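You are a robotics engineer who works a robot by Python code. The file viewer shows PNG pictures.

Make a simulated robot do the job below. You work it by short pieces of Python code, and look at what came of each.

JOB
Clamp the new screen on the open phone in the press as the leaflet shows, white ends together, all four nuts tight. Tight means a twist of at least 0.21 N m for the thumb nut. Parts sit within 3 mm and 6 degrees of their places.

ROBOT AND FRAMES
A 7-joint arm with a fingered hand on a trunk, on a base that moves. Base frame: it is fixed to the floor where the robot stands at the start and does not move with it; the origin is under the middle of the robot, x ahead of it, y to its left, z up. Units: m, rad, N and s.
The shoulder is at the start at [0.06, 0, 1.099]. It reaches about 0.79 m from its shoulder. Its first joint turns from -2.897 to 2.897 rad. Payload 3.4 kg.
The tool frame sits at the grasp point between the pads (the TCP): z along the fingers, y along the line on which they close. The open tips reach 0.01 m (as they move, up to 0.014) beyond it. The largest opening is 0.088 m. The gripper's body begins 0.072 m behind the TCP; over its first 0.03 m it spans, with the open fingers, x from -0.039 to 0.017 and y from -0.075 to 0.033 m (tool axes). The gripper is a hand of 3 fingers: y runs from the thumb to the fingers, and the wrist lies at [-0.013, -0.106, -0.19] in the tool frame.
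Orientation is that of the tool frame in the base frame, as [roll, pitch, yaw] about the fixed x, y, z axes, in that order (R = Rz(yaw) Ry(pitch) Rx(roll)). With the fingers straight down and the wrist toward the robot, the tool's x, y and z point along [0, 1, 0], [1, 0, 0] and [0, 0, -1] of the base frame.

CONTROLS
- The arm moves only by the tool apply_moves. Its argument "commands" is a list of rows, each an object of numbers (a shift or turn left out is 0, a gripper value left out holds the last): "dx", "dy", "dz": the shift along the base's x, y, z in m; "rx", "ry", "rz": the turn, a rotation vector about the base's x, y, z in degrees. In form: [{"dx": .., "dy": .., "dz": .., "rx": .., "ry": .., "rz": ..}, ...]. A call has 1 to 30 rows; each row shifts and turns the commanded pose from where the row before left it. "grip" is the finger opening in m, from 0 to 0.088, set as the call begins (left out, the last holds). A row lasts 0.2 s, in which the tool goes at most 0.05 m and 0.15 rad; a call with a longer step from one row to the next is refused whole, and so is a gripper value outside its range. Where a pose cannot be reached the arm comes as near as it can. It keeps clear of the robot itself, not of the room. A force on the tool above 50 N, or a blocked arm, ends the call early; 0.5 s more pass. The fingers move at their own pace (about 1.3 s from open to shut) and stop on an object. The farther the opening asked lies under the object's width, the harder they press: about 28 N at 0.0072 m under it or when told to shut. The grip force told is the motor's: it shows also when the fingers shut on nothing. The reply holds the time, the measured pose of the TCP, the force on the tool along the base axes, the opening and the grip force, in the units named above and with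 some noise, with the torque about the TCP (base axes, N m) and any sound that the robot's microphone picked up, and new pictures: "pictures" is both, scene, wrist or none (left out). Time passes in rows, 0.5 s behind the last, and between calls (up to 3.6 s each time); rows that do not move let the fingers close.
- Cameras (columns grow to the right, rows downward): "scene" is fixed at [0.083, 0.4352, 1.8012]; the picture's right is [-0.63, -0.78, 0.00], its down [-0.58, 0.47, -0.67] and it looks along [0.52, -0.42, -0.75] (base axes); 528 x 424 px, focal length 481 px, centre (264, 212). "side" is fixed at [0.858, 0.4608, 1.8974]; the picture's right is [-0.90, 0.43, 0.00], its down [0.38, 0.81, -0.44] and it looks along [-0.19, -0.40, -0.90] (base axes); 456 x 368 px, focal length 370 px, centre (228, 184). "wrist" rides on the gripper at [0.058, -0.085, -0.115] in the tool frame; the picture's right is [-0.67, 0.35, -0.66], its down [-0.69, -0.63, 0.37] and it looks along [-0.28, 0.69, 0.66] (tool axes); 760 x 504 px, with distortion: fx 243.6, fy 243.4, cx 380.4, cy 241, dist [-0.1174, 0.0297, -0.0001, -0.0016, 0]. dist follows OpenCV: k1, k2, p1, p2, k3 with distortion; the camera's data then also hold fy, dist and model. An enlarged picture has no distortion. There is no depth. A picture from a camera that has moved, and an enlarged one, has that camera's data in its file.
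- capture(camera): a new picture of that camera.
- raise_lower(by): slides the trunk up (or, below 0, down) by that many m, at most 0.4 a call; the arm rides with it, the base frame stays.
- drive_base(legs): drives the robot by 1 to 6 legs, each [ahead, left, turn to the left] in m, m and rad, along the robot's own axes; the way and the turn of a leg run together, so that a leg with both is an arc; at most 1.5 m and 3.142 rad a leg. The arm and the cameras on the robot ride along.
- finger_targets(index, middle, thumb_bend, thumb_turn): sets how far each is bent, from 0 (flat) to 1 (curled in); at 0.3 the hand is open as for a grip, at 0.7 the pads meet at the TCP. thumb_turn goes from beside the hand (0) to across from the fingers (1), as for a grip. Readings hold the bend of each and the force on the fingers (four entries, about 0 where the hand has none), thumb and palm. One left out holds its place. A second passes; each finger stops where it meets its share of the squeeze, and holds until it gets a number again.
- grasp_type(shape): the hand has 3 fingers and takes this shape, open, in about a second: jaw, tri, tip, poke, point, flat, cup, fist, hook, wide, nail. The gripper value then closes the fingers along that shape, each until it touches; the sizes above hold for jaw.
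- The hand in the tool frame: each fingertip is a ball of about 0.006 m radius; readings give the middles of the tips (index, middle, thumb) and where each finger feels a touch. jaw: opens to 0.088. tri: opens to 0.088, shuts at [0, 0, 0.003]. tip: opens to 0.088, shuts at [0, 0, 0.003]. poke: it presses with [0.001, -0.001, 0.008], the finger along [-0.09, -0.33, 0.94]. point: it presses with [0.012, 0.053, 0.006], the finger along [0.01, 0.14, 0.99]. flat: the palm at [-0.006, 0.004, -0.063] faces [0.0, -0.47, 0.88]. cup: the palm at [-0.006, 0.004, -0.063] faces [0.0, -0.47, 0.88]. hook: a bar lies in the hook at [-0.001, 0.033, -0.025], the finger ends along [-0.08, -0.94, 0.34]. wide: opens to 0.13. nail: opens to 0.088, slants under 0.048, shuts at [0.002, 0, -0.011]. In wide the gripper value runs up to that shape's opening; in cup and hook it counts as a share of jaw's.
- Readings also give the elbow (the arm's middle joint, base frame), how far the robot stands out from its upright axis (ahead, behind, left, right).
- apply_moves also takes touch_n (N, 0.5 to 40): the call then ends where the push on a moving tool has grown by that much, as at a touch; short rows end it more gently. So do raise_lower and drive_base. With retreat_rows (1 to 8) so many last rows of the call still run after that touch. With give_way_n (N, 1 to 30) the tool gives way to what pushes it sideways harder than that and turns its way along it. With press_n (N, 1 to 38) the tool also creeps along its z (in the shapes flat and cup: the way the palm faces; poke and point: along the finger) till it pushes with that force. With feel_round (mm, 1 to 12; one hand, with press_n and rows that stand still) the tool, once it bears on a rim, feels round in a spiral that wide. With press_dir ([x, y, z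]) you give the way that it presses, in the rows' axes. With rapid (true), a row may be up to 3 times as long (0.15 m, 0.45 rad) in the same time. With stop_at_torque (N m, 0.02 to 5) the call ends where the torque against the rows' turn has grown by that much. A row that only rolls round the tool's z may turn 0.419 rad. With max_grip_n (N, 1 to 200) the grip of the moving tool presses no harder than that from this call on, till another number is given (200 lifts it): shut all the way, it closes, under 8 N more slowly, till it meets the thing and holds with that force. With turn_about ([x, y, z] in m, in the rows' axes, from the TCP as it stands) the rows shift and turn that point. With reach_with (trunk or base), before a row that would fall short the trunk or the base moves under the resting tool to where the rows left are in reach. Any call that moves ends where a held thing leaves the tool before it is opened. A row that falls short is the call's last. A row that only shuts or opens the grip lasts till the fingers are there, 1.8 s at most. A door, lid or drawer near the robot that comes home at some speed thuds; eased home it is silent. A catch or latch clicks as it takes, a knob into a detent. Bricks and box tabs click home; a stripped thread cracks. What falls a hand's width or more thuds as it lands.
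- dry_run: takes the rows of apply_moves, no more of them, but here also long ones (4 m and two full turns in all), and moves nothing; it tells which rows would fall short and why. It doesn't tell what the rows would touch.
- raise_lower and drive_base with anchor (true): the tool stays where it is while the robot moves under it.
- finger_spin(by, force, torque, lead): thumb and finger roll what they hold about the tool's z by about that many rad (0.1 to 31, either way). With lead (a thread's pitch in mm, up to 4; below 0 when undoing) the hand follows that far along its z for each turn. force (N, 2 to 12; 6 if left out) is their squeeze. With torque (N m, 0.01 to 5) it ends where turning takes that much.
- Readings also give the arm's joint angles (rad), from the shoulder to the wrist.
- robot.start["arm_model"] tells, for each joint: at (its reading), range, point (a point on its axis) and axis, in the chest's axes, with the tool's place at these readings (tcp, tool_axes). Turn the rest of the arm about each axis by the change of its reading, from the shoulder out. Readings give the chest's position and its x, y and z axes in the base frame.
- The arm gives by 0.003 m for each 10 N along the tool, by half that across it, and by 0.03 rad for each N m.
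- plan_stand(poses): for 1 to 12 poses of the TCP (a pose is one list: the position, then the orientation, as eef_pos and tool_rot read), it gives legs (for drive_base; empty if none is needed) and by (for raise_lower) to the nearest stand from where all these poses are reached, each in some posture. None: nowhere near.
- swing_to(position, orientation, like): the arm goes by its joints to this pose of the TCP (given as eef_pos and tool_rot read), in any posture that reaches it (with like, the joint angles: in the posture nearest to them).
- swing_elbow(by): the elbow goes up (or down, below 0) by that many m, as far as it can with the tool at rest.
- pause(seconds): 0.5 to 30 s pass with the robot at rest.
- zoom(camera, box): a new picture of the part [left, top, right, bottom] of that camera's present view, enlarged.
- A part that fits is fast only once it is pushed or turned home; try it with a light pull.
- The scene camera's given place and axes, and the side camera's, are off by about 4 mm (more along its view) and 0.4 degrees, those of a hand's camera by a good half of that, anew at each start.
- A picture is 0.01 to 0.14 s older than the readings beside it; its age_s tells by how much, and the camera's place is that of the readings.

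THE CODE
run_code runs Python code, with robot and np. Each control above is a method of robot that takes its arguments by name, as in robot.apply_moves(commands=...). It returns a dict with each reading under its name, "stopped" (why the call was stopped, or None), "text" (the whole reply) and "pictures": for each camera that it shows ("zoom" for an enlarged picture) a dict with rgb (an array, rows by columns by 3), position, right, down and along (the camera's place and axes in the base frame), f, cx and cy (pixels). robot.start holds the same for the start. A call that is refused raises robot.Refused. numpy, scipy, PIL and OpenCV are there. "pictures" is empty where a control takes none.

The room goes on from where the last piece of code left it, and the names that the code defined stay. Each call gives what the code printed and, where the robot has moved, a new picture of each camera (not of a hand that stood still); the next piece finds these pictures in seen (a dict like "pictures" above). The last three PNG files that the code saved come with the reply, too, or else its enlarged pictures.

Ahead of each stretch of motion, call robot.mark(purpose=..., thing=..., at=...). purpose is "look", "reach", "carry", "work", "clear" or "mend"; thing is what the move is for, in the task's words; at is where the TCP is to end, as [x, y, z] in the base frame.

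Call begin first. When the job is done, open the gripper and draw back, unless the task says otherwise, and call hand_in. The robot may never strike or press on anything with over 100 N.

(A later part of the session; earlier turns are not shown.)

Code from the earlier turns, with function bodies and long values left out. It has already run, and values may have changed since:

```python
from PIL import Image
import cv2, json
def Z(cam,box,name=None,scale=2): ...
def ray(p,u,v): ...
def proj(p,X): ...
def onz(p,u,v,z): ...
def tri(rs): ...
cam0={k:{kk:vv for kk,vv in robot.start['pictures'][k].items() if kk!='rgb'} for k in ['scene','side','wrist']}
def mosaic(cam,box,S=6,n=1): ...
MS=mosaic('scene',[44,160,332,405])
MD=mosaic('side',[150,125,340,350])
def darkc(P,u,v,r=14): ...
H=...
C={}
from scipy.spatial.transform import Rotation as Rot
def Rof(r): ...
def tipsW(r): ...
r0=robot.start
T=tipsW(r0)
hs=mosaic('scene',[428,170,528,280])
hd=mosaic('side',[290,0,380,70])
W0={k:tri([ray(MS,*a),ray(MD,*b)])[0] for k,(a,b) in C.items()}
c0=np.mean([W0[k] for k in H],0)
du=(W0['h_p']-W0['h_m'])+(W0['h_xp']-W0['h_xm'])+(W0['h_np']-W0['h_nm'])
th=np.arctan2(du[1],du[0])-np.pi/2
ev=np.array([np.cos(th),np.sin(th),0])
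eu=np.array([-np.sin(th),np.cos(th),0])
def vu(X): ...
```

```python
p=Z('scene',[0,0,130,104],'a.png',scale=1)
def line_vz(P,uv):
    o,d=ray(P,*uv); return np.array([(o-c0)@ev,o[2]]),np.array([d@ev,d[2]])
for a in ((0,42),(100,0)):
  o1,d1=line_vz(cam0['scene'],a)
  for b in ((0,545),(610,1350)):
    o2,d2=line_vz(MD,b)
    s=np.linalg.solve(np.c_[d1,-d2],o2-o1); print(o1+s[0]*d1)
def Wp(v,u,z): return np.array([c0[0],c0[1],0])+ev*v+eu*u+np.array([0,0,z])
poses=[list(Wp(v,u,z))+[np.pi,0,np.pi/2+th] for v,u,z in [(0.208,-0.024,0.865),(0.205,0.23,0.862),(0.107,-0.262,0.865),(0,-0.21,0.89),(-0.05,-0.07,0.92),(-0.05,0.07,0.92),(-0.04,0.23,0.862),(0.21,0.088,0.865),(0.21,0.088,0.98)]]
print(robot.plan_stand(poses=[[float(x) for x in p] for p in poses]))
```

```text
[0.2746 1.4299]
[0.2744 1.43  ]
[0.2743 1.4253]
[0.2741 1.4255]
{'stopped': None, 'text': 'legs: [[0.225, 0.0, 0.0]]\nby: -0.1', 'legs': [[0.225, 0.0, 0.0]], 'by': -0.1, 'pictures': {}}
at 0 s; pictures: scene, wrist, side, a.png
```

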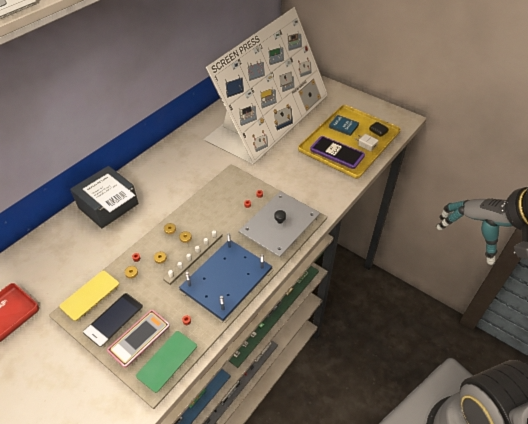

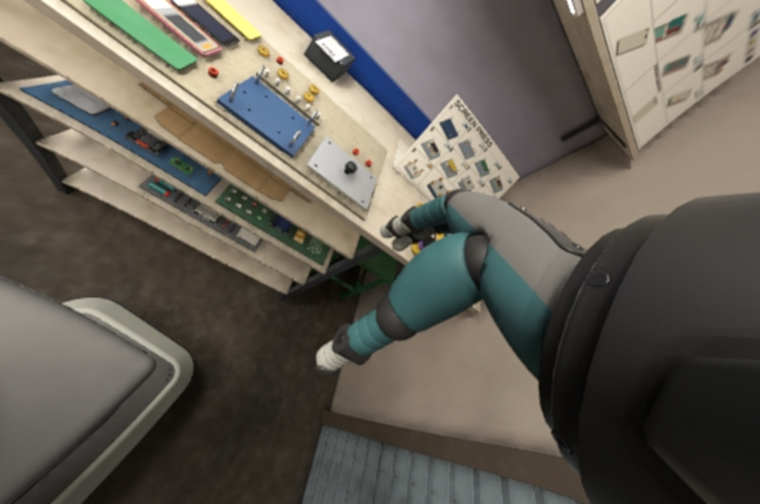

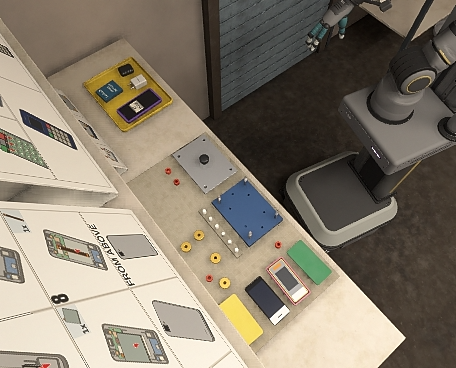

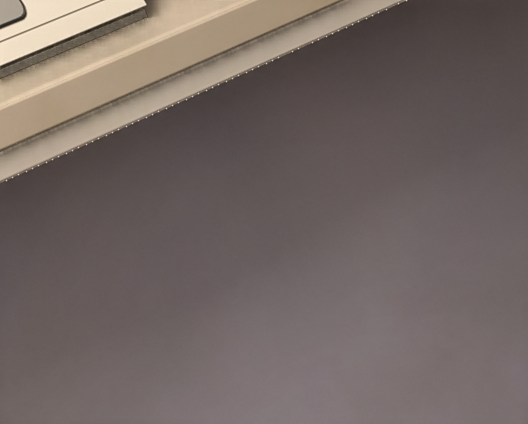

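```python
from scipy.optimize import least_squares
AM=robot.start['arm_model']
q0=np.array(AM['at']);PT=np.array(AM['point']);AX=np.array(AM['axis']);AX/=np.linalg.norm(AX,axis=1)[:,None]
RNG=np.array(AM['range']);TA=np.array(AM['tool_axes']).T
def fk(q,all=False):
    R=np.eye(3);t=np.zeros(3);pts=[]
    for i in range(7):
        pts.append(R@PT[i]+t)
        Ri=Rot.from_rotvec(AX[i]*(q[i]-q0[i])).as_matrix()
        t=R@(PT[i]-Ri@PT[i])+t;R=R@Ri
    return (R@np.array(AM['tcp'])+t,R@TA,pts) if all else (R@np.array(AM['tcp'])+t,R@TA)
def Rdown(yaw): return Rot.from_euler('xyz',[np.pi,0,np.pi/2+yaw]).as_matrix()
def ik(p,R,qi):
    def f(q):
        a,b=fk(q); return np.r_[a-p,0.2*Rot.from_matrix(b@R.T).as_rotvec(),0.0005*(q-qi)]
    s=least_squares(f,np.clip(qi,RNG[:,0]+1e-3,RNG[:,1]-1e-3),bounds=(RNG[:,0],RNG[:,1]))
    return s.x,np.linalg.norm(s.fun[:6])
tg=[(0.208,-0.024,0.865),(0.205,0.23,0.862),(0.107,-0.262,0.865),(0,-0.21,0.89),(-0.05,-0.07,0.92),(-0.05,0.07,0.92),(-0.04,0.23,0.862),(0.21,0.088,0.865),(0.21,0.088,0.98),(0,0,0.88)]
for (sv,su,sz) in [(-0.47,0.03,1.098),(-0.47,0.03,1.0)]:
  print(sv,su,sz)
  for v,u,z in tg:
    q,e=ik(np.array([v-sv,u-su,z-sz]),Rdown(0),np.array([0,0.6,0,1.2,0,0.8,0]))
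    print((v,u,z),np.round(q,2),round(e,4))
for a in [[0.58,0.20]]:
    print(vu(onz(cam0['side'],285,185,0.2)),vu(onz(cam0['side'],285,185,0.1)))
```

```text
-0.47 0.03 1.098
(0.208, -0.024, 0.865) [ 0.2   1.03  0.12  1.15  0.01  0.33 -0.18] 0.0
(0.205, 0.23, 0.862) [-0.47  1.17 -0.25  0.91 -0.08  0.48  0.5 ] 0.0
(0.107, -0.262, 0.865) [ 0.9   1.06  0.45  1.19  0.1   0.45 -0.85] 0.0
(0, -0.21, 0.89) [ 1.34  0.74  0.76  1.88 -0.1   0.21 -0.74] 0.0
(-0.05, -0.07, 0.92) [ 0.17  0.17 -0.26  2.39  1.65  0.28 -1.97] 0.0
(-0.05, 0.07, 0.92) [-0.45  0.1  -0.35  2.48  0.44 -0.09 -0.33] 0.0
(-0.04, 0.23, 0.862) [-0.15  0.54  0.5   2.19 -1.83  0.57  2.2 ] 0.0
(0.21, 0.088, 0.865) [-0.14  1.03 -0.08  1.15 -0.01  0.32  0.12] 0.0
(0.21, 0.088, 0.98) [-0.12  0.82 -0.05  1.13 -0.04  0.55  0.12] 0.0
(0, 0, 0.88) [ 0.33  0.39  0.19  2.27 -0.19 -0.15  0.03] 0.0
-0.47 0.03 1.0
(0.208, -0.024, 0.865) [ 0.18  0.84  0.08  1.14  0.05  0.52 -0.18] 0.0
(0.205, 0.23, 0.862) [-0.44  0.99 -0.18  0.9  -0.13  0.65  0.47] 0.0
(0.107, -0.262, 0.865) [ 0.82  0.84  0.31  1.18  0.27  0.64 -0.85] 0.0
(0, -0.21, 0.89) [ 0.81  0.35  0.14  1.84  0.72  0.55 -1.25] 0.0
(-0.05, -0.07, 0.92) [ 0.03 -0.12 -0.37  2.31  0.53  0.4  -0.85] 0.0
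(-0.05, 0.07, 0.92) [ 0.04 -0.2   0.14  2.39 -0.12  0.31  0.21] 0.0
(-0.04, 0.23, 0.862) [-0.58  0.18  0.04  2.18 -1.05  0.43  1.52] 0.0
(0.21, 0.088, 0.865) [-0.12  0.84 -0.06  1.14 -0.03  0.51  0.12] 0.0
(0.21, 0.088, 0.98) [-0.1   0.75 -0.03  0.92 -0.05  0.83  0.11] 0.0
(0, 0, 0.88) [ 0.23  0.08  0.09  2.24  0.41  0.19 -0.51] 0.0
[-0.4423 -0.1774  0.2   ] [-0.4864 -0.205   0.1   ]
at 0 s; pictures: none, as the robot has not moved
```

```python
def camadj(c,x):
    R=Rot.from_rotvec(x[3:6]).as_matrix()
    B=np.array([c['right'],c['down'],c['along']],float)
    U,_,Vt=np.linalg.svd(B);B=U@Vt
    d=dict(c); d['position']=np.array(c['position'])+x[:3]
    d['right'],d['down'],d['along']=(R@B.T).T
    return d
def nrm(P,uv): return np.array([(uv[0]-P['cx'])/P['f'],(uv[1]-P['cy'])/P['f']])
def pn(c,X):
    X=np.asarray(X)-c['position'];z=X@c['along'];return np.stack([X@c['right']/z,X@c['down']/z],-1)
keys=[k for k in C if k not in('mat','b_nm','b_xp','b_np')]
tipobs=[('scene',2,nrm(hs,(755/2,1087/2))),('scene',0,nrm(hs,(139/2,683/2))),('side',2,nrm(hd,(615/2,438/2))),('side',0,nrm(hd,(262/2,585/2)))]
def res(x):
    cs=camadj(cam0['scene'],x[:6]);cd=camadj(cam0['side'],x[6:12]);X=x[12:].reshape(-1,3)
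    r=[x[:3]/0.004,x[3:6]/0.005,x[6:9]/0.004,x[9:12]/0.005]
    D=dict(zip(keys,X))
    for k in keys:
        s=0.2 if k.startswith('h_') else 0.8
        r+=[(pn(cs,D[k])-nrm(MS,C[k][0]))*MS['f']/s,(pn(cd,D[k])-nrm(MD,C[k][1]))*MD['f']/s]
    for g in ('h_','p_','s_','n','pin','bat'):
        zz=np.array([D[k][2] for k in keys if k.startswith(g)]); r.append((zz-zz.mean())/0.00005)
    for cn,i,o in tipobs:
        r.append((pn({'scene':cs,'side':cd}[cn],T[i])-o)/0.0012)
    return np.concatenate(r)
s=least_squares(res,np.r_[np.zeros(12),np.concatenate([W0[k] for k in keys])],x_scale=0.001)
print(s.cost,s.x[:12]*1000)
xs0,xd0=s.x[:6],s.x[6:12]
W1=dict(zip(keys,s.x[12:].reshape(-1,3)))
c0=np.mean([W1[k] for k in H],0)
du=(W1['h_p']-W1['h_m'])+(W1['h_xp']-W1['h_xm'])+(W1['h_np']-W1['h_nm']); th=np.arctan2(du[1],du[0])-np.pi/2; print(c0,np.degrees(th))
ev=np.array([np.cos(th),np.sin(th),0]);eu=np.array([-np.sin(th),np.cos(th),0])
for k in W1: print(k,np.round(vu(W1[k])*1000-[0,0,c0[2]*1000],2))
MS1=camadj(MS,xs0);MD1=camadj(MD,xd0)
def ortho(P,v0,v1,u0,u1,z,ppm=4):
    # image: columns = -u (left is +u), rows = -v (top is far)
    us=u1-(np.arange(int((u1-u0)*ppm*1000))+0.5)/ppm/1000; vs=v1-(np.arange(int((v1-v0)*ppm*1000))+0.5)/ppm/1000
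    U,V=np.meshgrid(us,vs)
    X=c0+V[...,None]*ev+U[...,None]*eu+np.array([0,0,z])
    q=proj(P,X).astype(np.float32)
    return cv2.remap(P['rgb'],q[...,0],q[...,1],cv2.INTER_CUBIC)
a=ortho(MS1,-0.1,0.26,0.14,0.33,0.0,3);b=ortho(MD1,-0.1,0.26,0.14,0.33,0.0,3)
Image.fromarray(np.hstack([a,b])).save('a.png')
```

```text
15.470700357483343 [-1.3249 -0.4605  0.5226 -1.4074  1.3966  2.4715 -2.0692 -2.9406  1.3872  3.0195  0.8908 -2.4862]
[0.624  0.1069 0.8743] 13.40487244512408
h_xm [ 35.97 -36.03  -0.  ]
h_m [  0.01 -68.47  -0.  ]
h_nm [-35.98 -36.03   0.  ]
h_xp [35.95 36.03 -0.  ]
h_p [-0.   68.47 -0.  ]
h_np [-35.95  36.02   0.  ]
p_xm [  50.61 -278.91    1.11]
p_nm [ -49.59 -278.98    1.11]
p_np [ -49.54 -138.9     1.11]
p_xp [  50.71 -138.89    1.11]
s_xm [ 49.98 -70.57  48.13]
s_nm [-50.15 -70.35  48.12]
s_np [-50.09  69.82  48.13]
s_xp [50.08 70.01 48.12]
n1 [207.78 -23.81   0.19]
n2 [158.06 -28.45   0.19]
n3 [162.09  54.38   0.19]
n4 [184.75 125.19   0.19]
r1 [ 106.24 -260.48   -1.89]
r2 [ 108.39 -211.77   -2.11]
r3 [209.61  87.52  -2.23]
r4 [ -3.24 135.72  -2.43]
knob [   0.52 -208.69   30.64]
pin1 [103.04 -74.89  12.61]
pin2 [103.   -44.96  12.61]
pin3 [102.91 -14.94  12.61]
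pin4 [102.85  14.93  12.61]
pin5 [102.87  45.03  12.61]
pin6 [102.95  74.96  12.61]
bat1 [ 61.84 192.27   0.65]
bat2 [ 26.21 193.82   0.65]
bat3 [ 28.32 252.24   0.65]
bat4 [ 63.91 250.94   0.64]
at 0 s; pictures: a.png
```

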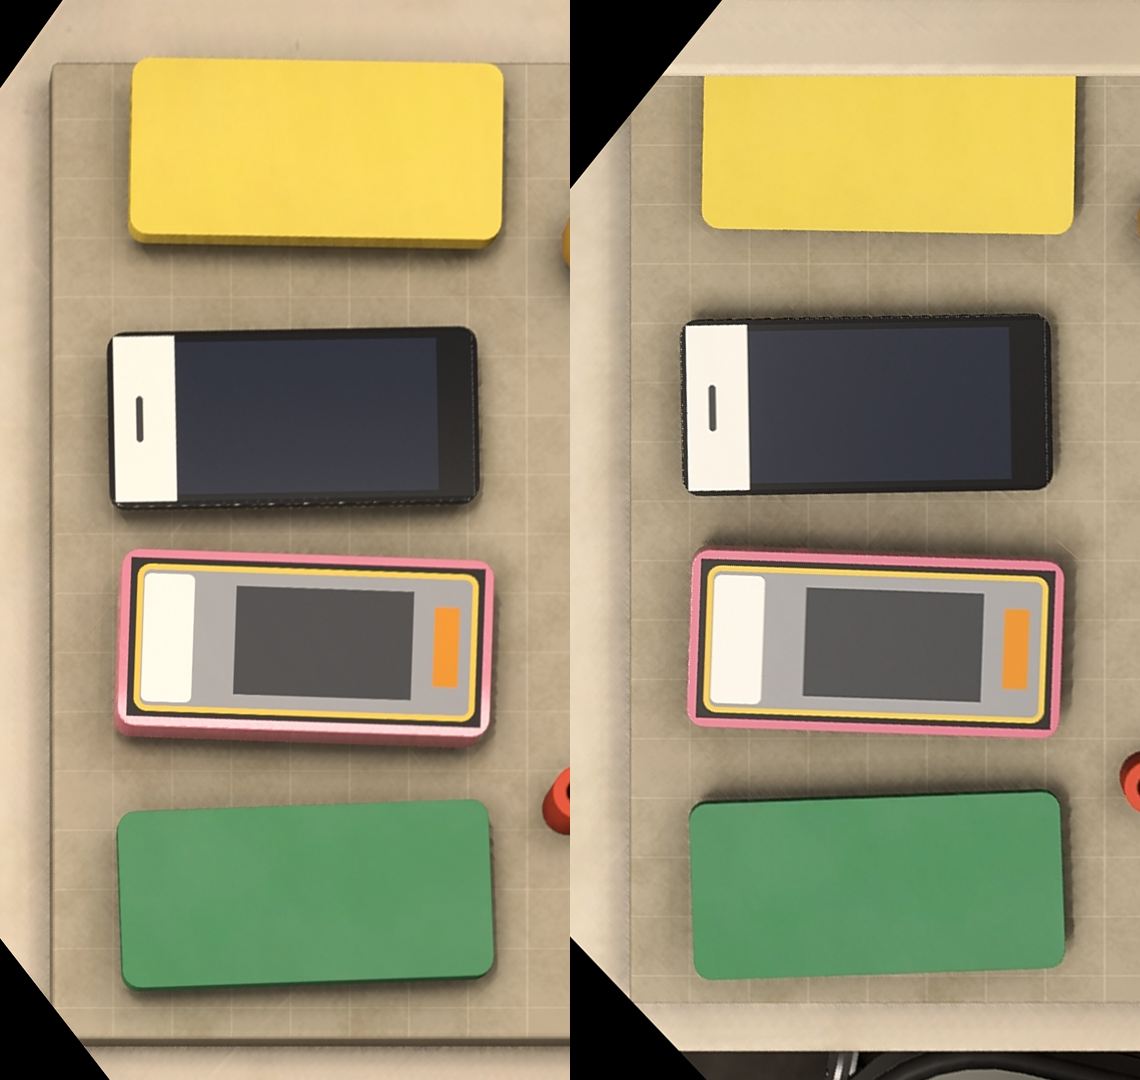

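```python
def crop(P,l,t,r,b,name,s=3):
    im=Image.fromarray(P['rgb'][t:b,l:r]); im.resize((im.width*s,im.height*s),Image.LANCZOS).save(name)
def hp(im):
    g=im.astype(np.float32).mean(2); return cv2.GaussianBlur(g,(0,0),1)-cv2.GaussianBlur(g,(0,0),5)
best=[]
for z in np.arange(-0.02,-0.005,0.00025):
    a=hp(ortho(MS1,0.13,0.21,-0.19,-0.08,z,3));b=hp(ortho(MD1,0.13,0.21,-0.19,-0.08,z,3))
    best.append((np.corrcoef(a.ravel(),b.ravel())[0,1],z))
print(sorted(best)[-4:])
crop(MS,70,780,570,1160,'a.png',2); crop(MS,360,1000,940,1420,'b.png',2); crop(MS,660,360,1120,770,'c.png',3)
```

```text
[(np.float64(0.7471121621148576), np.float64(-0.014249999999999995)), (np.float64(0.7652808383738364), np.float64(-0.013499999999999995)), (np.float64(0.8440302314345803), np.float64(-0.013999999999999995)), (np.float64(0.8519981386373927), np.float64(-0.013749999999999995))]
at 0 s; pictures: a.png, b.png, c.png
```

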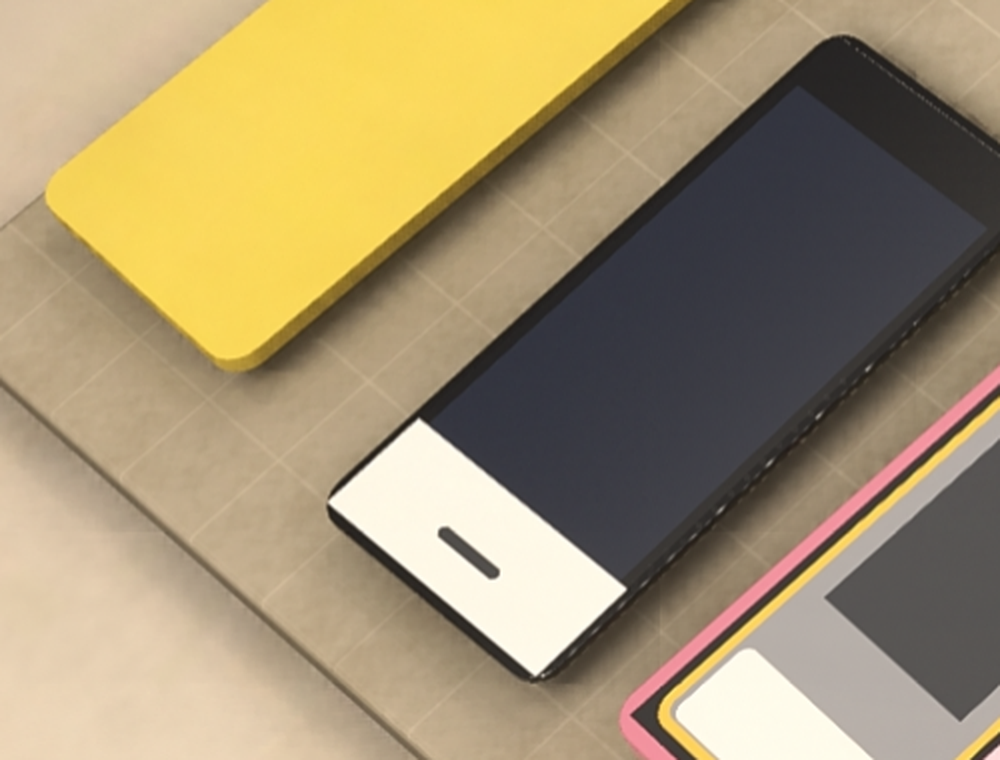

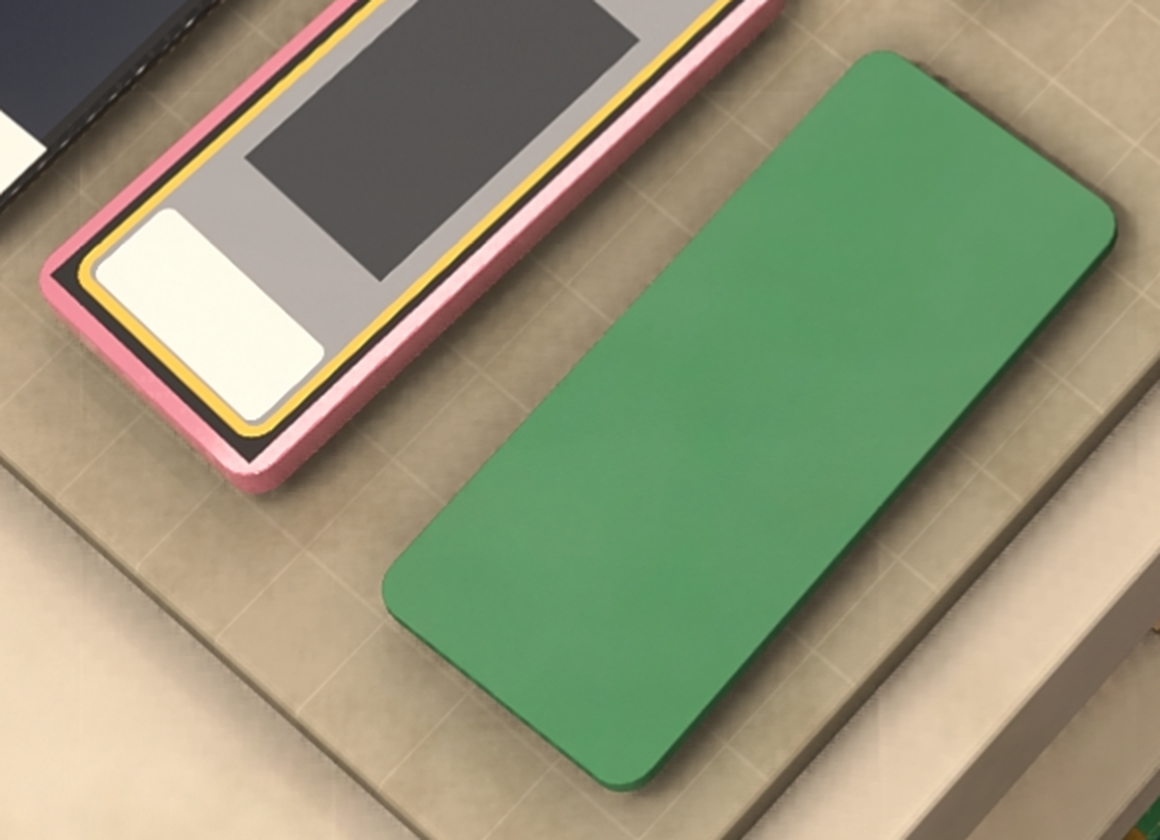

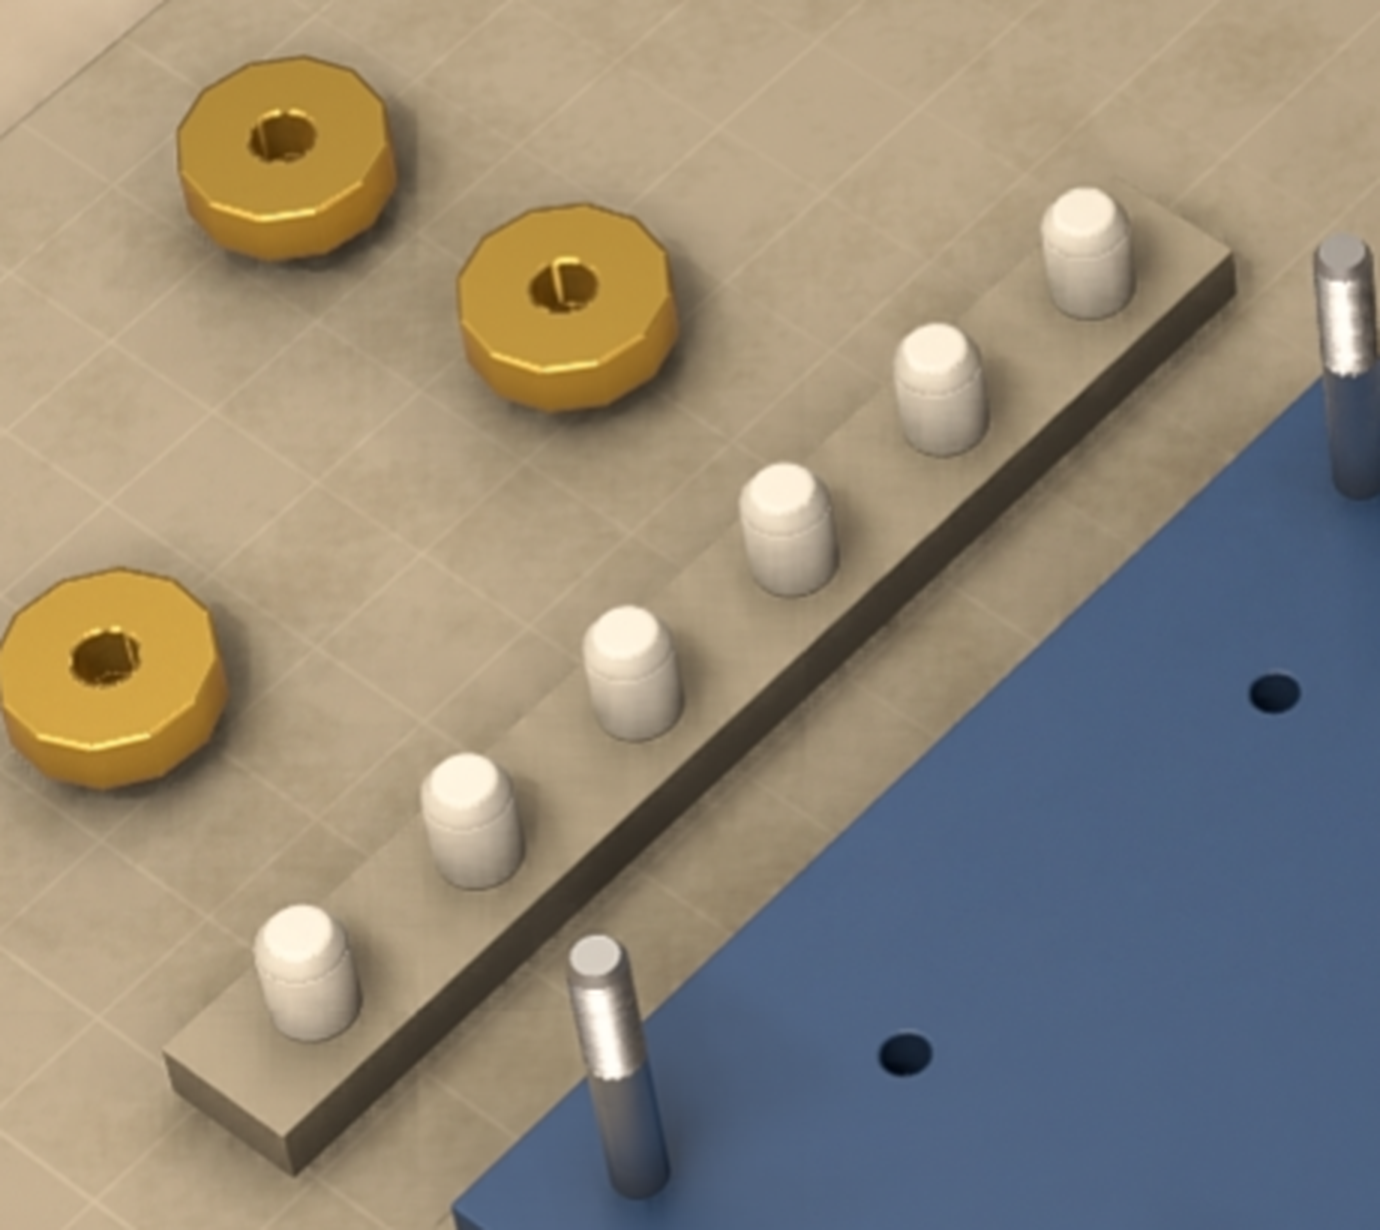

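```python
from scipy.ndimage import map_coordinates
def Wq(v,u,z): return c0+ev*np.asarray(v)[...,None]+eu*np.asarray(u)[...,None]+np.array([0,0,1.])*np.asarray(z)[...,None]
def samp(P,X):
    q=proj(P,X); return np.stack([map_coordinates(P['rgb'][...,i].astype(np.float32),[q[...,1],q[...,0]],order=1) for i in range(3)],-1)
def edgeprof(P,cv_,cu,ang,z,side,hw=0.03,hl=0.0625,rng=0.008):
    # returns offset axis and mean colour profile for two halves of an edge
    a=np.array([np.cos(ang),np.sin(ang)]);b=np.array([-np.sin(ang),np.cos(ang)])
    n,t,h,L={'far':(a,b,hw,hl),'near':(-a,b,hw,hl),'left':(b,a,hl,hw),'right':(-b,a,hl,hw)}[side]
    s=np.arange(-rng,rng,0.0001);out=[]
    for lo,hi in((-L+0.009,-0.3*L),(0.3*L,L-0.009)):
        tt=np.linspace(lo,hi,60)
        pts=np.array([cv_,cu])+(h+s)[:,None,None]*n+tt[None,:,None]*t
        out.append(samp(P,Wq(pts[...,0],pts[...,1],np.full(pts.shape[:2],z))).mean(1))
    return s,out
from scipy.signal import find_peaks
def edges(P,*a,thr=2.0,**k):
    s,out=edgeprof(P,*a,**k);R=[]
    for o in out:
        g=np.linalg.norm(np.gradient(o,axis=0),axis=1);g=np.convolve(g,np.ones(5)/5,'same')
        pk,_=find_peaks(g,height=thr,distance=7)
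        R.append([(round(float(s[i]*1000),1),int(g[i])) for i in pk])
    return R
parts={'green':(-0.0375,0.228,np.radians(2.2),-0.003),'phone':(0.0455,0.228,np.radians(-2.0),0.001),'screen':(0.1235,0.2315,np.radians(1.5),-0.004),'yellow':(0.211,0.224,np.radians(-1),-0.002)}
for n,a in parts.items():
    print(n)
    for sd in('far','near','left','right'):
        print(' ',sd,'S',edges(MS1,*a,sd),'D',edges(MD1,*a,sd))
```

```text
green
  far S [[(0.5, 5)], [(0.8, 6)]] D [[(0.4, 19), (1.5, 8), (5.6, 2)], [(0.6, 18), (1.8, 8), (4.9, 2), (5.8, 2)]]
  near S [[(-1.4, 15), (-0.0, 3), (2.9, 2)], [(-1.6, 16), (-0.3, 2), (2.7, 2), (5.2, 2)]] D [[(-1.4, 7)], [(-1.7, 6), (6.8, 3)]]
  left S [[(-1.1, 10), (-0.4, 13), (1.5, 2)], [(-1.2, 11), (-0.5, 13), (0.4, 2)]] D [[(-0.8, 7)], [(-1.0, 5)]]
  right S [[(0.1, 10), (1.4, 7)], [(0.1, 10), (1.5, 6)]] D [[(0.1, 13), (3.3, 8)], [(0.1, 14), (3.3, 7)]]
phone
  far S [[(-7.6, 9), (-5.7, 30), (-3.7, 26), (-0.9, 9)], [(-7.6, 10), (-5.7, 33), (-3.8, 28), (-1.0, 12), (5.4, 2), (7.7, 2)]] D [[(-7.4, 9), (-5.5, 34), (-3.5, 28), (-0.5, 23)], [(-7.4, 10), (-5.6, 36), (-3.5, 30), (-0.6, 24), (1.2, 3)]]
  near S [[(-7.1, 9), (-5.2, 30), (-3.4, 36), (-0.4, 25), (3.4, 4), (6.3, 2)], [(-7.1, 10), (-5.2, 35), (-3.4, 40), (-0.3, 25), (3.5, 6), (6.5, 2)]] D [[(-7.3, 9), (-5.5, 35), (-3.5, 27), (-0.7, 10)], [(-7.3, 9), (-5.5, 35), (-3.5, 28), (-0.6, 11)]]
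  left S [[(-7.8, 18), (-5.5, 37), (-3.3, 39), (-0.4, 12), (0.7, 5)], [(-7.8, 18), (-5.5, 37), (-3.2, 35), (-0.3, 7), (0.8, 4), (2.2, 2)]] D [[(-7.8, 14), (-5.6, 31), (-3.3, 30), (-0.3, 16)], [(-7.8, 14), (-5.6, 33), (-3.3, 31), (-0.3, 17)]]
  right S [[(-7.8, 10), (-5.8, 32), (-3.7, 34), (-0.8, 28), (1.3, 6)], [(-7.8, 10), (-5.9, 32), (-3.8, 29), (-0.9, 20), (1.3, 4)]] D [[(-7.8, 9), (-5.8, 31), (-3.6, 27), (-0.7, 21), (3.3, 7)], [(-7.7, 9), (-5.8, 31), (-3.6, 27), (-0.7, 23), (3.3, 6)]]
screen
  far S [[(-4.6, 3), (-1.0, 23)], [(-4.1, 2), (-1.7, 17), (-0.3, 23)]] D [[(-4.2, 3), (-2.1, 2), (-0.8, 4), (0.1, 9), (3.2, 2)], [(-3.7, 2), (-1.3, 23), (0.7, 10), (3.7, 2)]]
  near S [[(-4.5, 2), (-2.3, 2), (-0.4, 3), (0.5, 4), (4.3, 2), (7.7, 2)], [(-2.9, 18), (-1.7, 4), (-0.9, 7), (-0.0, 5), (4.4, 2), (7.6, 2)]] D [[(-4.9, 3), (-1.0, 24)], [(-5.5, 2), (-3.4, 23), (-1.6, 23)]]
  left S [[(-2.6, 50), (-0.6, 18)], [(-2.8, 50), (-0.8, 20)]] D [[(-2.8, 51), (-0.9, 16)], [(-3.1, 51), (-1.1, 11)]]
  right S [[(-2.6, 4), (-1.9, 6), (-0.4, 14), (0.8, 4)], [(-1.7, 6), (-0.2, 17), (1.1, 4)]] D [[(-1.7, 6), (-0.0, 12), (2.6, 7)], [(-1.4, 7), (0.3, 12), (2.8, 6)]]
yellow
  far S [[(0.4, 6)], [(0.3, 6)]] D [[(-5.8, 5), (-2.0, 2)], [(-7.0, 7), (-3.2, 2)]]
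  near S [[(-1.5, 20), (1.6, 9), (5.6, 2), (7.7, 2)], [(-1.4, 19), (1.6, 10), (5.7, 2)]] D [[(-1.6, 19)], [(-1.6, 20)]]
  left S [[(-0.6, 14), (5.1, 2)], [(-0.6, 16), (5.6, 2)]] D [[(-0.8, 21), (2.9, 2)], [(-0.8, 23), (3.4, 2)]]
  right S [[(-0.3, 26), (1.2, 5), (7.5, 3)], [(-0.4, 23), (1.3, 4), (6.9, 3), (7.7, 2)]] D [[(-0.0, 32), (3.2, 5)], [(-0.0, 33), (3.2, 6)]]
at 0 s; pictures: none, as the robot has not moved
```

```python
parts={'green':(-0.03645,0.22745,np.radians(2.0),-0.003),'phone':(0.0454,0.2282,np.radians(-2.0),0.001),'screen':(0.1238,0.231,np.radians(1.0),-0.004),'yellow':(0.21195,0.2237,np.radians(-1),-0.002)}
LOG=[]
def L(r):
    global cur
    cur=r; LOG.append({k:v for k,v in r.items() if k!='pictures'}); return r
fl=lambda a:[float(x) for x in a]
robot.mark(purpose='reach',thing='first locating pin',at=fl(Wq(0.103,-0.075,0.008)))
r=L(robot.drive_base(legs=[[0.16,0.0,float(th)]])); print(r['text'])
r=L(robot.raise_lower(by=-0.11)); print(r['text'])
```

```text
time_s: 2.2
eef_pos: [0.4494, -0.0736, 1.1522]
tool_rot: [3.141, 0.001, 1.803]
wrist_force: [0.4, 0.1, -0.1]
wrist_torque: [0.0, 0.0, 0.01]
grip_width: 0.0874
grasp_force: 0.0
shape: jaw
bend: [0.3, 0.3, 0.3, 0.97]
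finger forces: [0.0, 0.0, 0.0, 0.0, 0.0, 0.0]
fingertips: [[0.0053, 0.0485, 0.0023], [-0.0097, 0.0497, 0.0029], [0.0, -0.0494, 0.0003]]
joint angles: [0.407, -0.677, -0.405, 2.25, 0.222, 1.065, -0.853]
elbow: [0.0807, 0.0435, 1.3246]
trunk travel left (down, up): [-0.572, 0.018]
robot x, y, heading: [0.1601, 0.0162, 0.229]
stands out: [0.324, 0.275, 0.274, 0.266]
chest position: [0.1574, 0.0173, 1.0979]
chest axes: [[0.9732, 0.2298, 0.0019], [-0.2298, 0.9732, -0.0005], [-0.0019, 0.0001, 1.0]]
time_s: 3.0
eef_pos: [0.4487, -0.0735, 1.1323]
tool_rot: [3.141, 0.001, 1.803]
wrist_force: [0.2, 0.3, 0.0]
wrist_torque: [0.0, 0.01, -0.04]
grip_width: 0.0874
grasp_force: 0.0
shape: jaw
bend: [0.3, 0.3, 0.3, 0.97]
finger forces: [0.1, 0.1, 0.0, 0.0, 0.0, 0.1]
fingertips: [[0.0053, 0.0485, 0.0023], [-0.0097, 0.0497, 0.0029], [0.0, -0.0494, 0.0003]]
joint angles: [0.407, -0.679, -0.405, 2.251, 0.222, 1.061, -0.853]
elbow: [0.0774, 0.0445, 1.3017]
out of reach, approached as far as the arm can: row 1 (row 1: the arm would meet the robot's body; short by 0.09 m and 0.0 rad)
trunk travel left (down, up): [-0.551, 0.039]
robot x, y, heading: [0.16, 0.0161, 0.229]
stands out: [0.325, 0.275, 0.274, 0.266]
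chest position: [0.1574, 0.019, 1.0796]
chest axes: [[0.9734, 0.2293, 0.001], [-0.2293, 0.9734, -0.0005], [-0.0011, 0.0002, 1.0]]
at 3 s; pictures: scene, wrist, side
```

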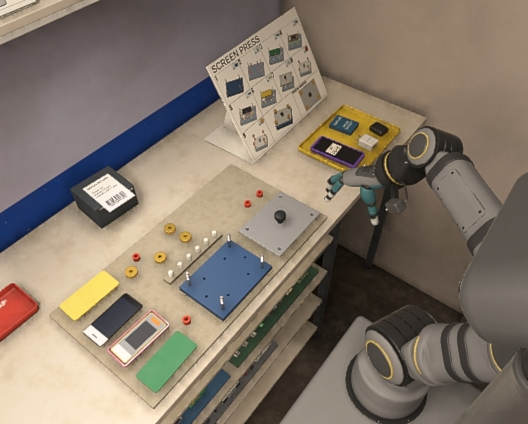

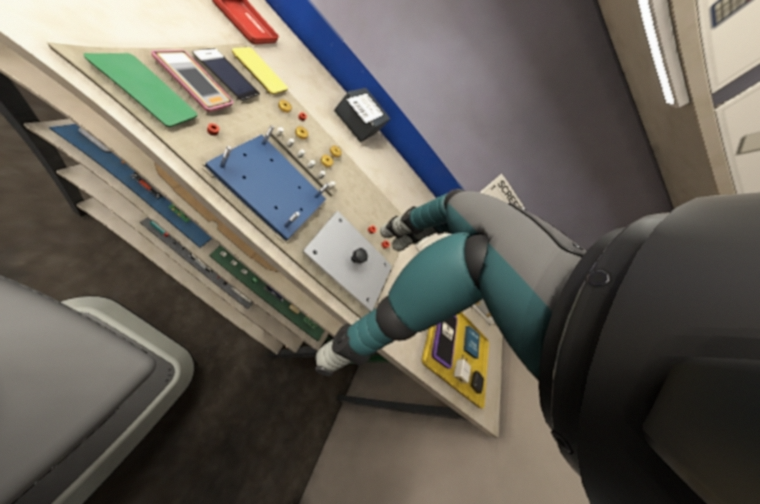

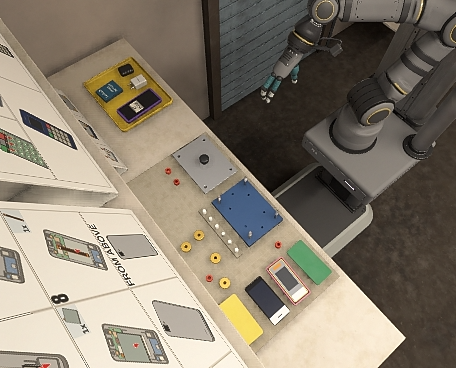

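```python
def projW(p,X):
    X=np.asarray(X,float)-p['position'];z=X@p['along'];x=X@p['right']/z;y=X@p['down']/z
    k1,k2,p1,p2,k3=p['dist'];r2=x*x+y*y;k=1+k1*r2+k2*r2*r2+k3*r2**3
    return np.stack([p['cx']+p['f']*(x*k+2*p1*x*y+p2*(r2+2*x*x)),p['cy']+p['fy']*(y*k+p1*(r2+2*y*y)+2*p2*x*y)],-1)
SZ={'scene':(528,424),'side':(456,368),'wrist':(760,504)}
def zoomat(cam,X,S=6):
    if cam=='wrist':
        p=robot.capture(camera='wrist')['pictures']['wrist']; q=projW(p,X)
    else: q=proj(cam0[cam],X)
    W,Hh=SZ[cam];w,h=W/S,Hh/S
    l=float(np.clip(q[0]-w/2,0,W-w));t=float(np.clip(q[1]-h/2,0,Hh-h))
    return robot.zoom(camera=cam,box=[l,t,l+w,t+h])['pictures']['zoom']
def show(P,name,pts=None,s=1.5,col=(255,0,0)):
    im=Image.fromarray(P['rgb']);im=np.array(im.resize((int(im.width*s),int(im.height*s)),Image.LANCZOS))
    if pts is not None:
        for q in np.atleast_2d(proj(P,pts)): cv2.circle(im,(int(round(((q[0]+0.5)*s-0.5)*16)),int(round(((q[1]+0.5)*s-0.5)*16))),32,col,-1,cv2.LINE_AA,4)
    if name: Image.fromarray(im).save(name)
    return im
HOLES={'h_m':(0,-0.0685),'h_nm':(-0.036,-0.036),'h_xm':(0.036,-0.036),'h_xp':(0.036,0.036),'h_np':(-0.036,0.036),'h_p':(0,0.0685)}
HW=np.array([Wq(v,u,0) for v,u in HOLES.values()])
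pw=zoomat('wrist',c0,4); print({k:v for k,v in pw.items() if k!='rgb'})
for i in range(4):
    x=robot.capture(camera='wrist'); print(x['pictures']['wrist']['position'],x['pictures']['wrist']['along'],x.keys())
show(pw,'a.png',HW)
T=tipsW(cur)
show(camadj(zoomat('scene',T.mean(0)),xs0),'b.png',T,2);show(camadj(zoomat('side',T.mean(0)),xd0),'c.png',T,2)
```

```text
{'position': array([ 0.3521, -0.0361,  1.2463]), 'right': array([ 0.4919, -0.5719,  0.6565]), 'down': array([-0.4536, -0.8119, -0.3674]), 'along': array([ 0.7431, -0.117 , -0.6588]), 'f': 883.5, 'cx': 799.9, 'cy': 478.3, 'age_s': 0.091}
[ 0.3521 -0.0361  1.2463] [ 0.7431 -0.117  -0.6588] dict_keys(['stopped', 'text', 'taken', 'pictures'])
[ 0.3521 -0.0361  1.2463] [ 0.7431 -0.117  -0.6588] dict_keys(['stopped', 'text', 'taken', 'pictures'])
[ 0.3521 -0.0361  1.2463] [ 0.7431 -0.117  -0.6588] dict_keys(['stopped', 'text', 'taken', 'pictures'])
[ 0.3521 -0.0361  1.2463] [ 0.7431 -0.117  -0.6588] dict_keys(['stopped', 'text', 'taken', 'pictures'])
at 3 s; pictures: a.png, b.png, c.png
```

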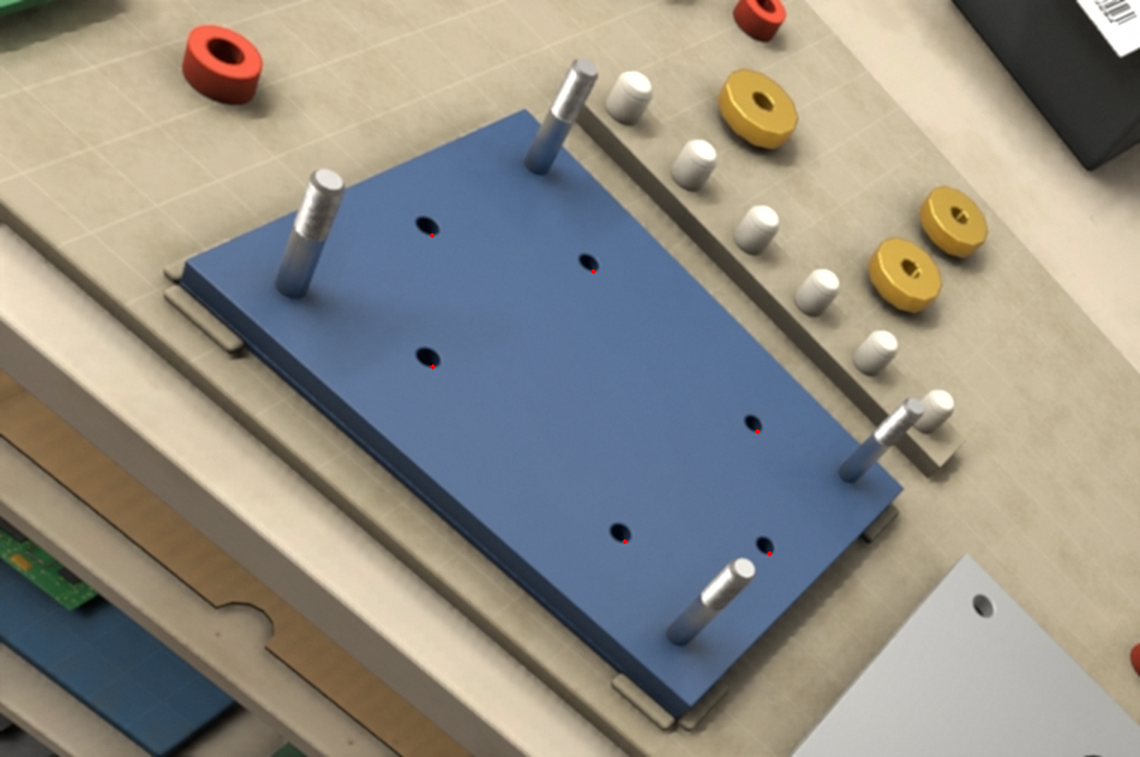

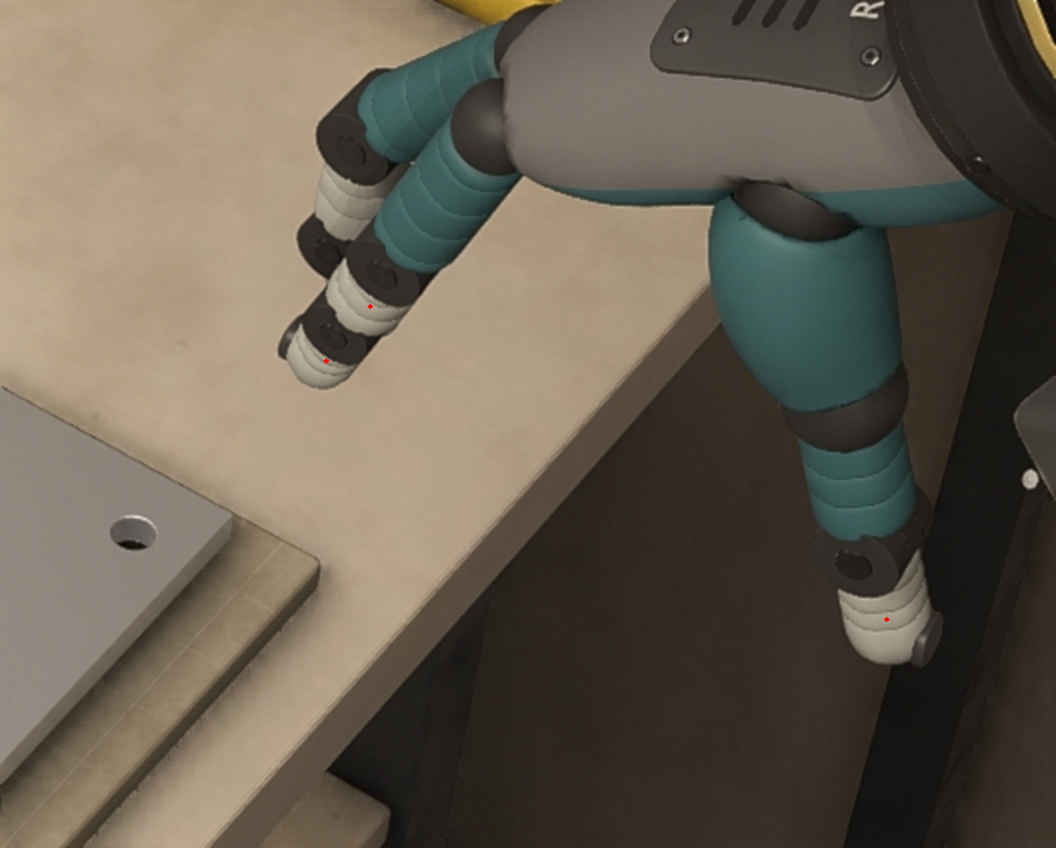

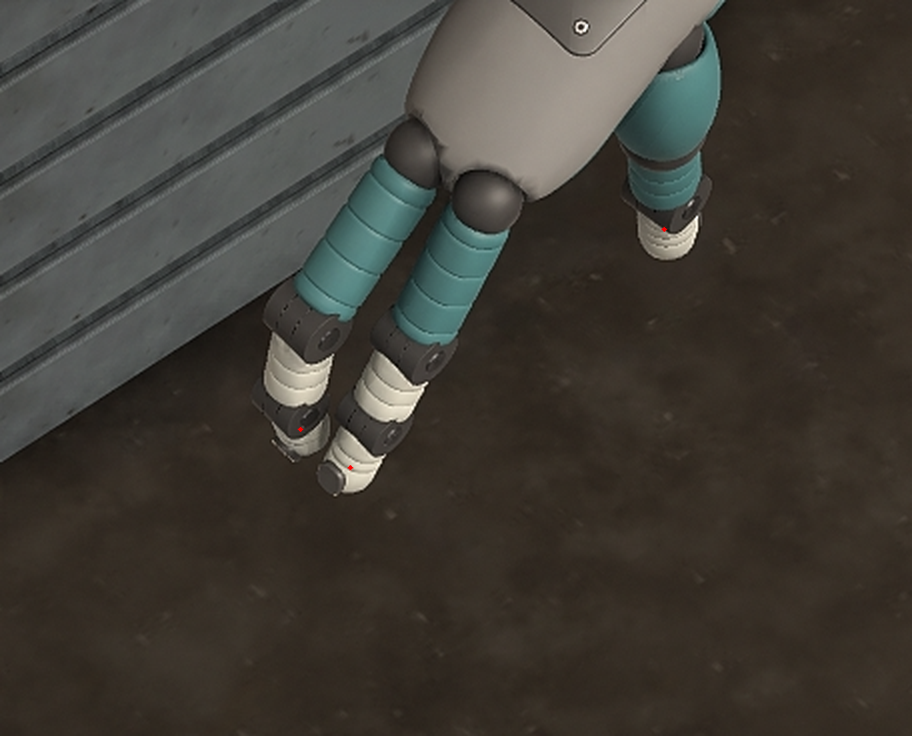

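```python
OBS=[]
def snap_hand():
    T=tipsW(cur); return zoomat('scene',T.mean(0)),zoomat('side',T.mean(0))
OBS.append({'r':LOG[-1],'wrist':[pw],'fixed':snap_hand()})
def pos(r=None): return np.array((r or cur)['eef_pos'])
from scipy.interpolate import BSpline
def path_rows(p0,pts,rot=np.zeros(3),vmax=0.045,nmin=3,rot_span=(0,1)):
    # smooth curve from p0 with control points pts (last one is the end), eased in and out
    cp=np.array([p0]+[np.asarray(p,float) for p in pts]);k=min(2,len(cp)-1)
    t=np.r_[np.zeros(k),np.linspace(0,1,len(cp)-k+1),np.ones(k)]
    cu=BSpline(t,cp,k)(np.linspace(0,1,600));s=np.r_[0,np.cumsum(np.linalg.norm(np.diff(cu,axis=0),axis=1))]
    ang=np.linalg.norm(rot)/(rot_span[1]-rot_span[0])
    n=int(max(nmin,np.ceil(s[-1]*1.5/vmax),np.ceil(ang*1.5/0.13)));n=min(n,30)
    tau=np.linspace(0,1,n+1);e=3*tau**2-2*tau**3
    P=np.stack([np.interp(e*s[-1],s,cu[:,i]) for i in range(3)],1) if s[-1]>1e-7 else np.tile(cp[0],(n+1,1))
    er=np.clip((e-rot_span[0])/(rot_span[1]-rot_span[0]),0,1)
    rows=[]
    for i in range(n):
        d=P[i+1]-P[i];w=np.degrees(rot)*(er[i+1]-er[i])
        rows.append(dict(dx=float(d[0]),dy=float(d[1]),dz=float(d[2]),rx=float(w[0]),ry=float(w[1]),rz=float(w[2])))
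    return rows
def brief(r):
    X=vu(pos(r));rv=Rot.from_matrix(Rof(r)@Rdown(th).T).as_rotvec()
    print('t',r['time_s'],'vuz',np.round((X-[0,0,c0[2]])*1000,1),'rot(v,u,z)deg',np.round(np.degrees([rv@ev,rv@eu,rv[2]]),2),'F',np.round([np.dot(r['wrist_force'],ev),np.dot(r['wrist_force'],eu),r['wrist_force'][2]],1),'Tq',r['wrist_torque'],'w',r['grip_width'],'gf',r['grasp_force'],'ff',r['finger forces'],'stop',r['stopped'])
    print('   tips',(np.array(r['fingertips'])*1000).round(1).tolist(),'q',r['joint angles'])
    std=('time_s','eef_pos','tool_rot','wrist_force','wrist_torque','grip_width','grasp_force','shape','bend','finger forces','fingertips','joint angles','elbow','trunk travel','robot x','stands out','chest')
    for ln in r['text'].split('\n'):
        if not ln.startswith(std): print('   >>',ln)
def go(pts,R=None,grip=None,vmax=0.045,nmin=3,rot_span=(0,1),dry=False,**kw):
    rot=np.zeros(3) if R is None else Rot.from_matrix(R@Rof(cur).T).as_rotvec()
    rows=path_rows(pos(),pts,rot,vmax,nmin,rot_span)
    if dry: print(robot.dry_run(commands=rows)['text']); return
    if grip is not None: kw['grip']=grip
    r=L(robot.apply_moves(commands=rows,**kw)); brief(r); return r
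tgt=Wq(0.1025,-0.073,0.135)
go([tgt],Rdown(th),dry=True)
import inspect
print(inspect.signature(robot.apply_moves))
```

```text
every row is in reach
fingertips at the last pose, as now bent (base frame): [[0.789, 0.075, 1.007], [0.793, 0.062, 1.006], [0.693, 0.048, 1.008]]
(**given)
at 3 s; pictures: scene, wrist, side, 060_zoom.png, 061_zoom.png
```

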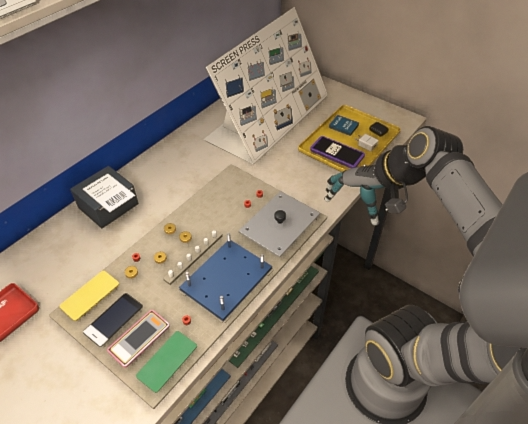

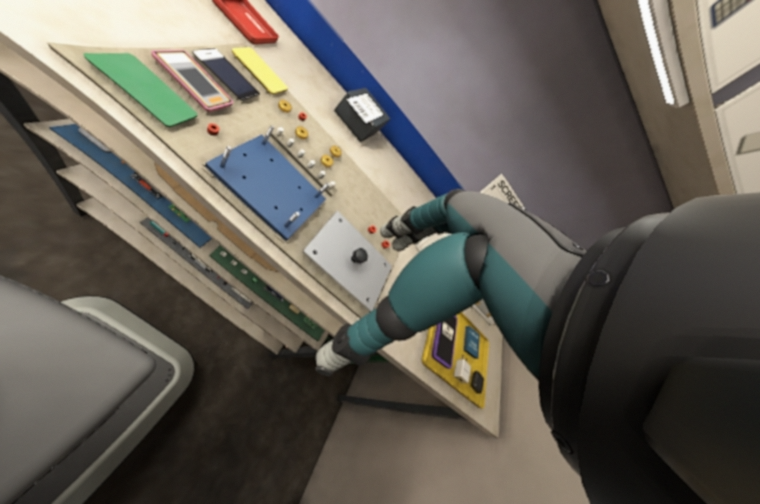

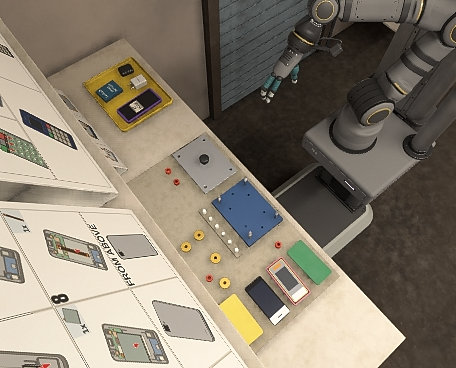

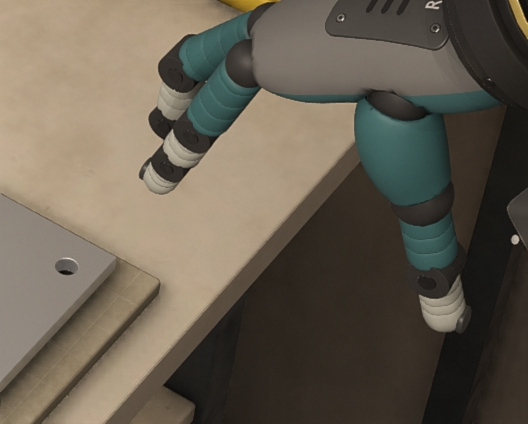

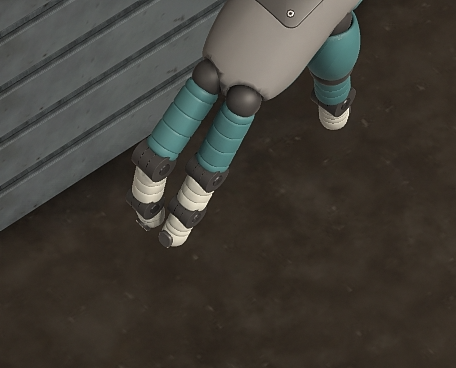

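```python
T=tipsW(cur)
OBS[-1]['wtips']=[zoomat('wrist',T[2]),zoomat('wrist',T[0])]
robot.mark(purpose='reach',thing='first locating pin',at=fl(Wq(0.1025,-0.013,0.008)))
go([Wq(0.1025,-0.013,0.14)],Rdown(th),grip=0.028)
OBS.append({'r':LOG[-1],'wrist':[zoomat('wrist',c0,2)],'fixed':snap_hand()})
r=L(robot.raise_lower(by=-0.09)); brief(r); print(r['chest position'],r['elbow'])
OBS.append({'r':LOG[-1],'fixed':snap_hand()})
T=tipsW(cur)
a=show(camadj(OBS[-1]['fixed'][0],xs0),'a.png',T,2);b=show(camadj(OBS[-1]['fixed'][1],xd0),'b.png',T,2)
pw=zoomat('wrist',pos()-[0,0,0.02],4); show(pw,'c.png',np.r_[T,[Wq(0.103,-0.015,0.0126)]])
```

```text
t 5.9 vuz [103.3 -13.8 139.3] rot(v,u,z)deg [-0.06  0.09 -0.1 ] F [0.  0.  0.3] Tq [-0.01, 0.02, 0.01] w 0.0269 gf 0.0 ff [0.0, 0.0, 0.0, 0.0, 0.0, 0.0] stop None
   tips [[4.5, 19.7, 3.2], [-8.7, 20.4, 3.1], [-0.7, -19.8, 3.0]] q [0.075, 0.349, -0.045, 1.689, 0.185, 0.468, -0.251]
   >> joints allow a turn about the tool's z of: [1.92, -1.571]
t 7.7 vuz [103.9 -13.7  50.9] rot(v,u,z)deg [-0.06 -0.03 -0.1 ] F [0.2 0.1 0.4] Tq [-0.01, 0.01, 0.0] w 0.0269 gf 0.0 ff [0.0, 0.0, 0.1, 0.0, 0.0, 0.1] stop None
   tips [[4.5, 19.7, 3.2], [-8.7, 20.4, 3.1], [-0.7, -19.8, 3.0]] q [0.08, 0.346, -0.04, 1.686, 0.182, 0.473, -0.248]
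[0.159, 0.0187, 0.988] [0.3362, 0.0505, 1.2182]
at 8 s; pictures: scene, wrist, side, a.png, b.png, c.png
```

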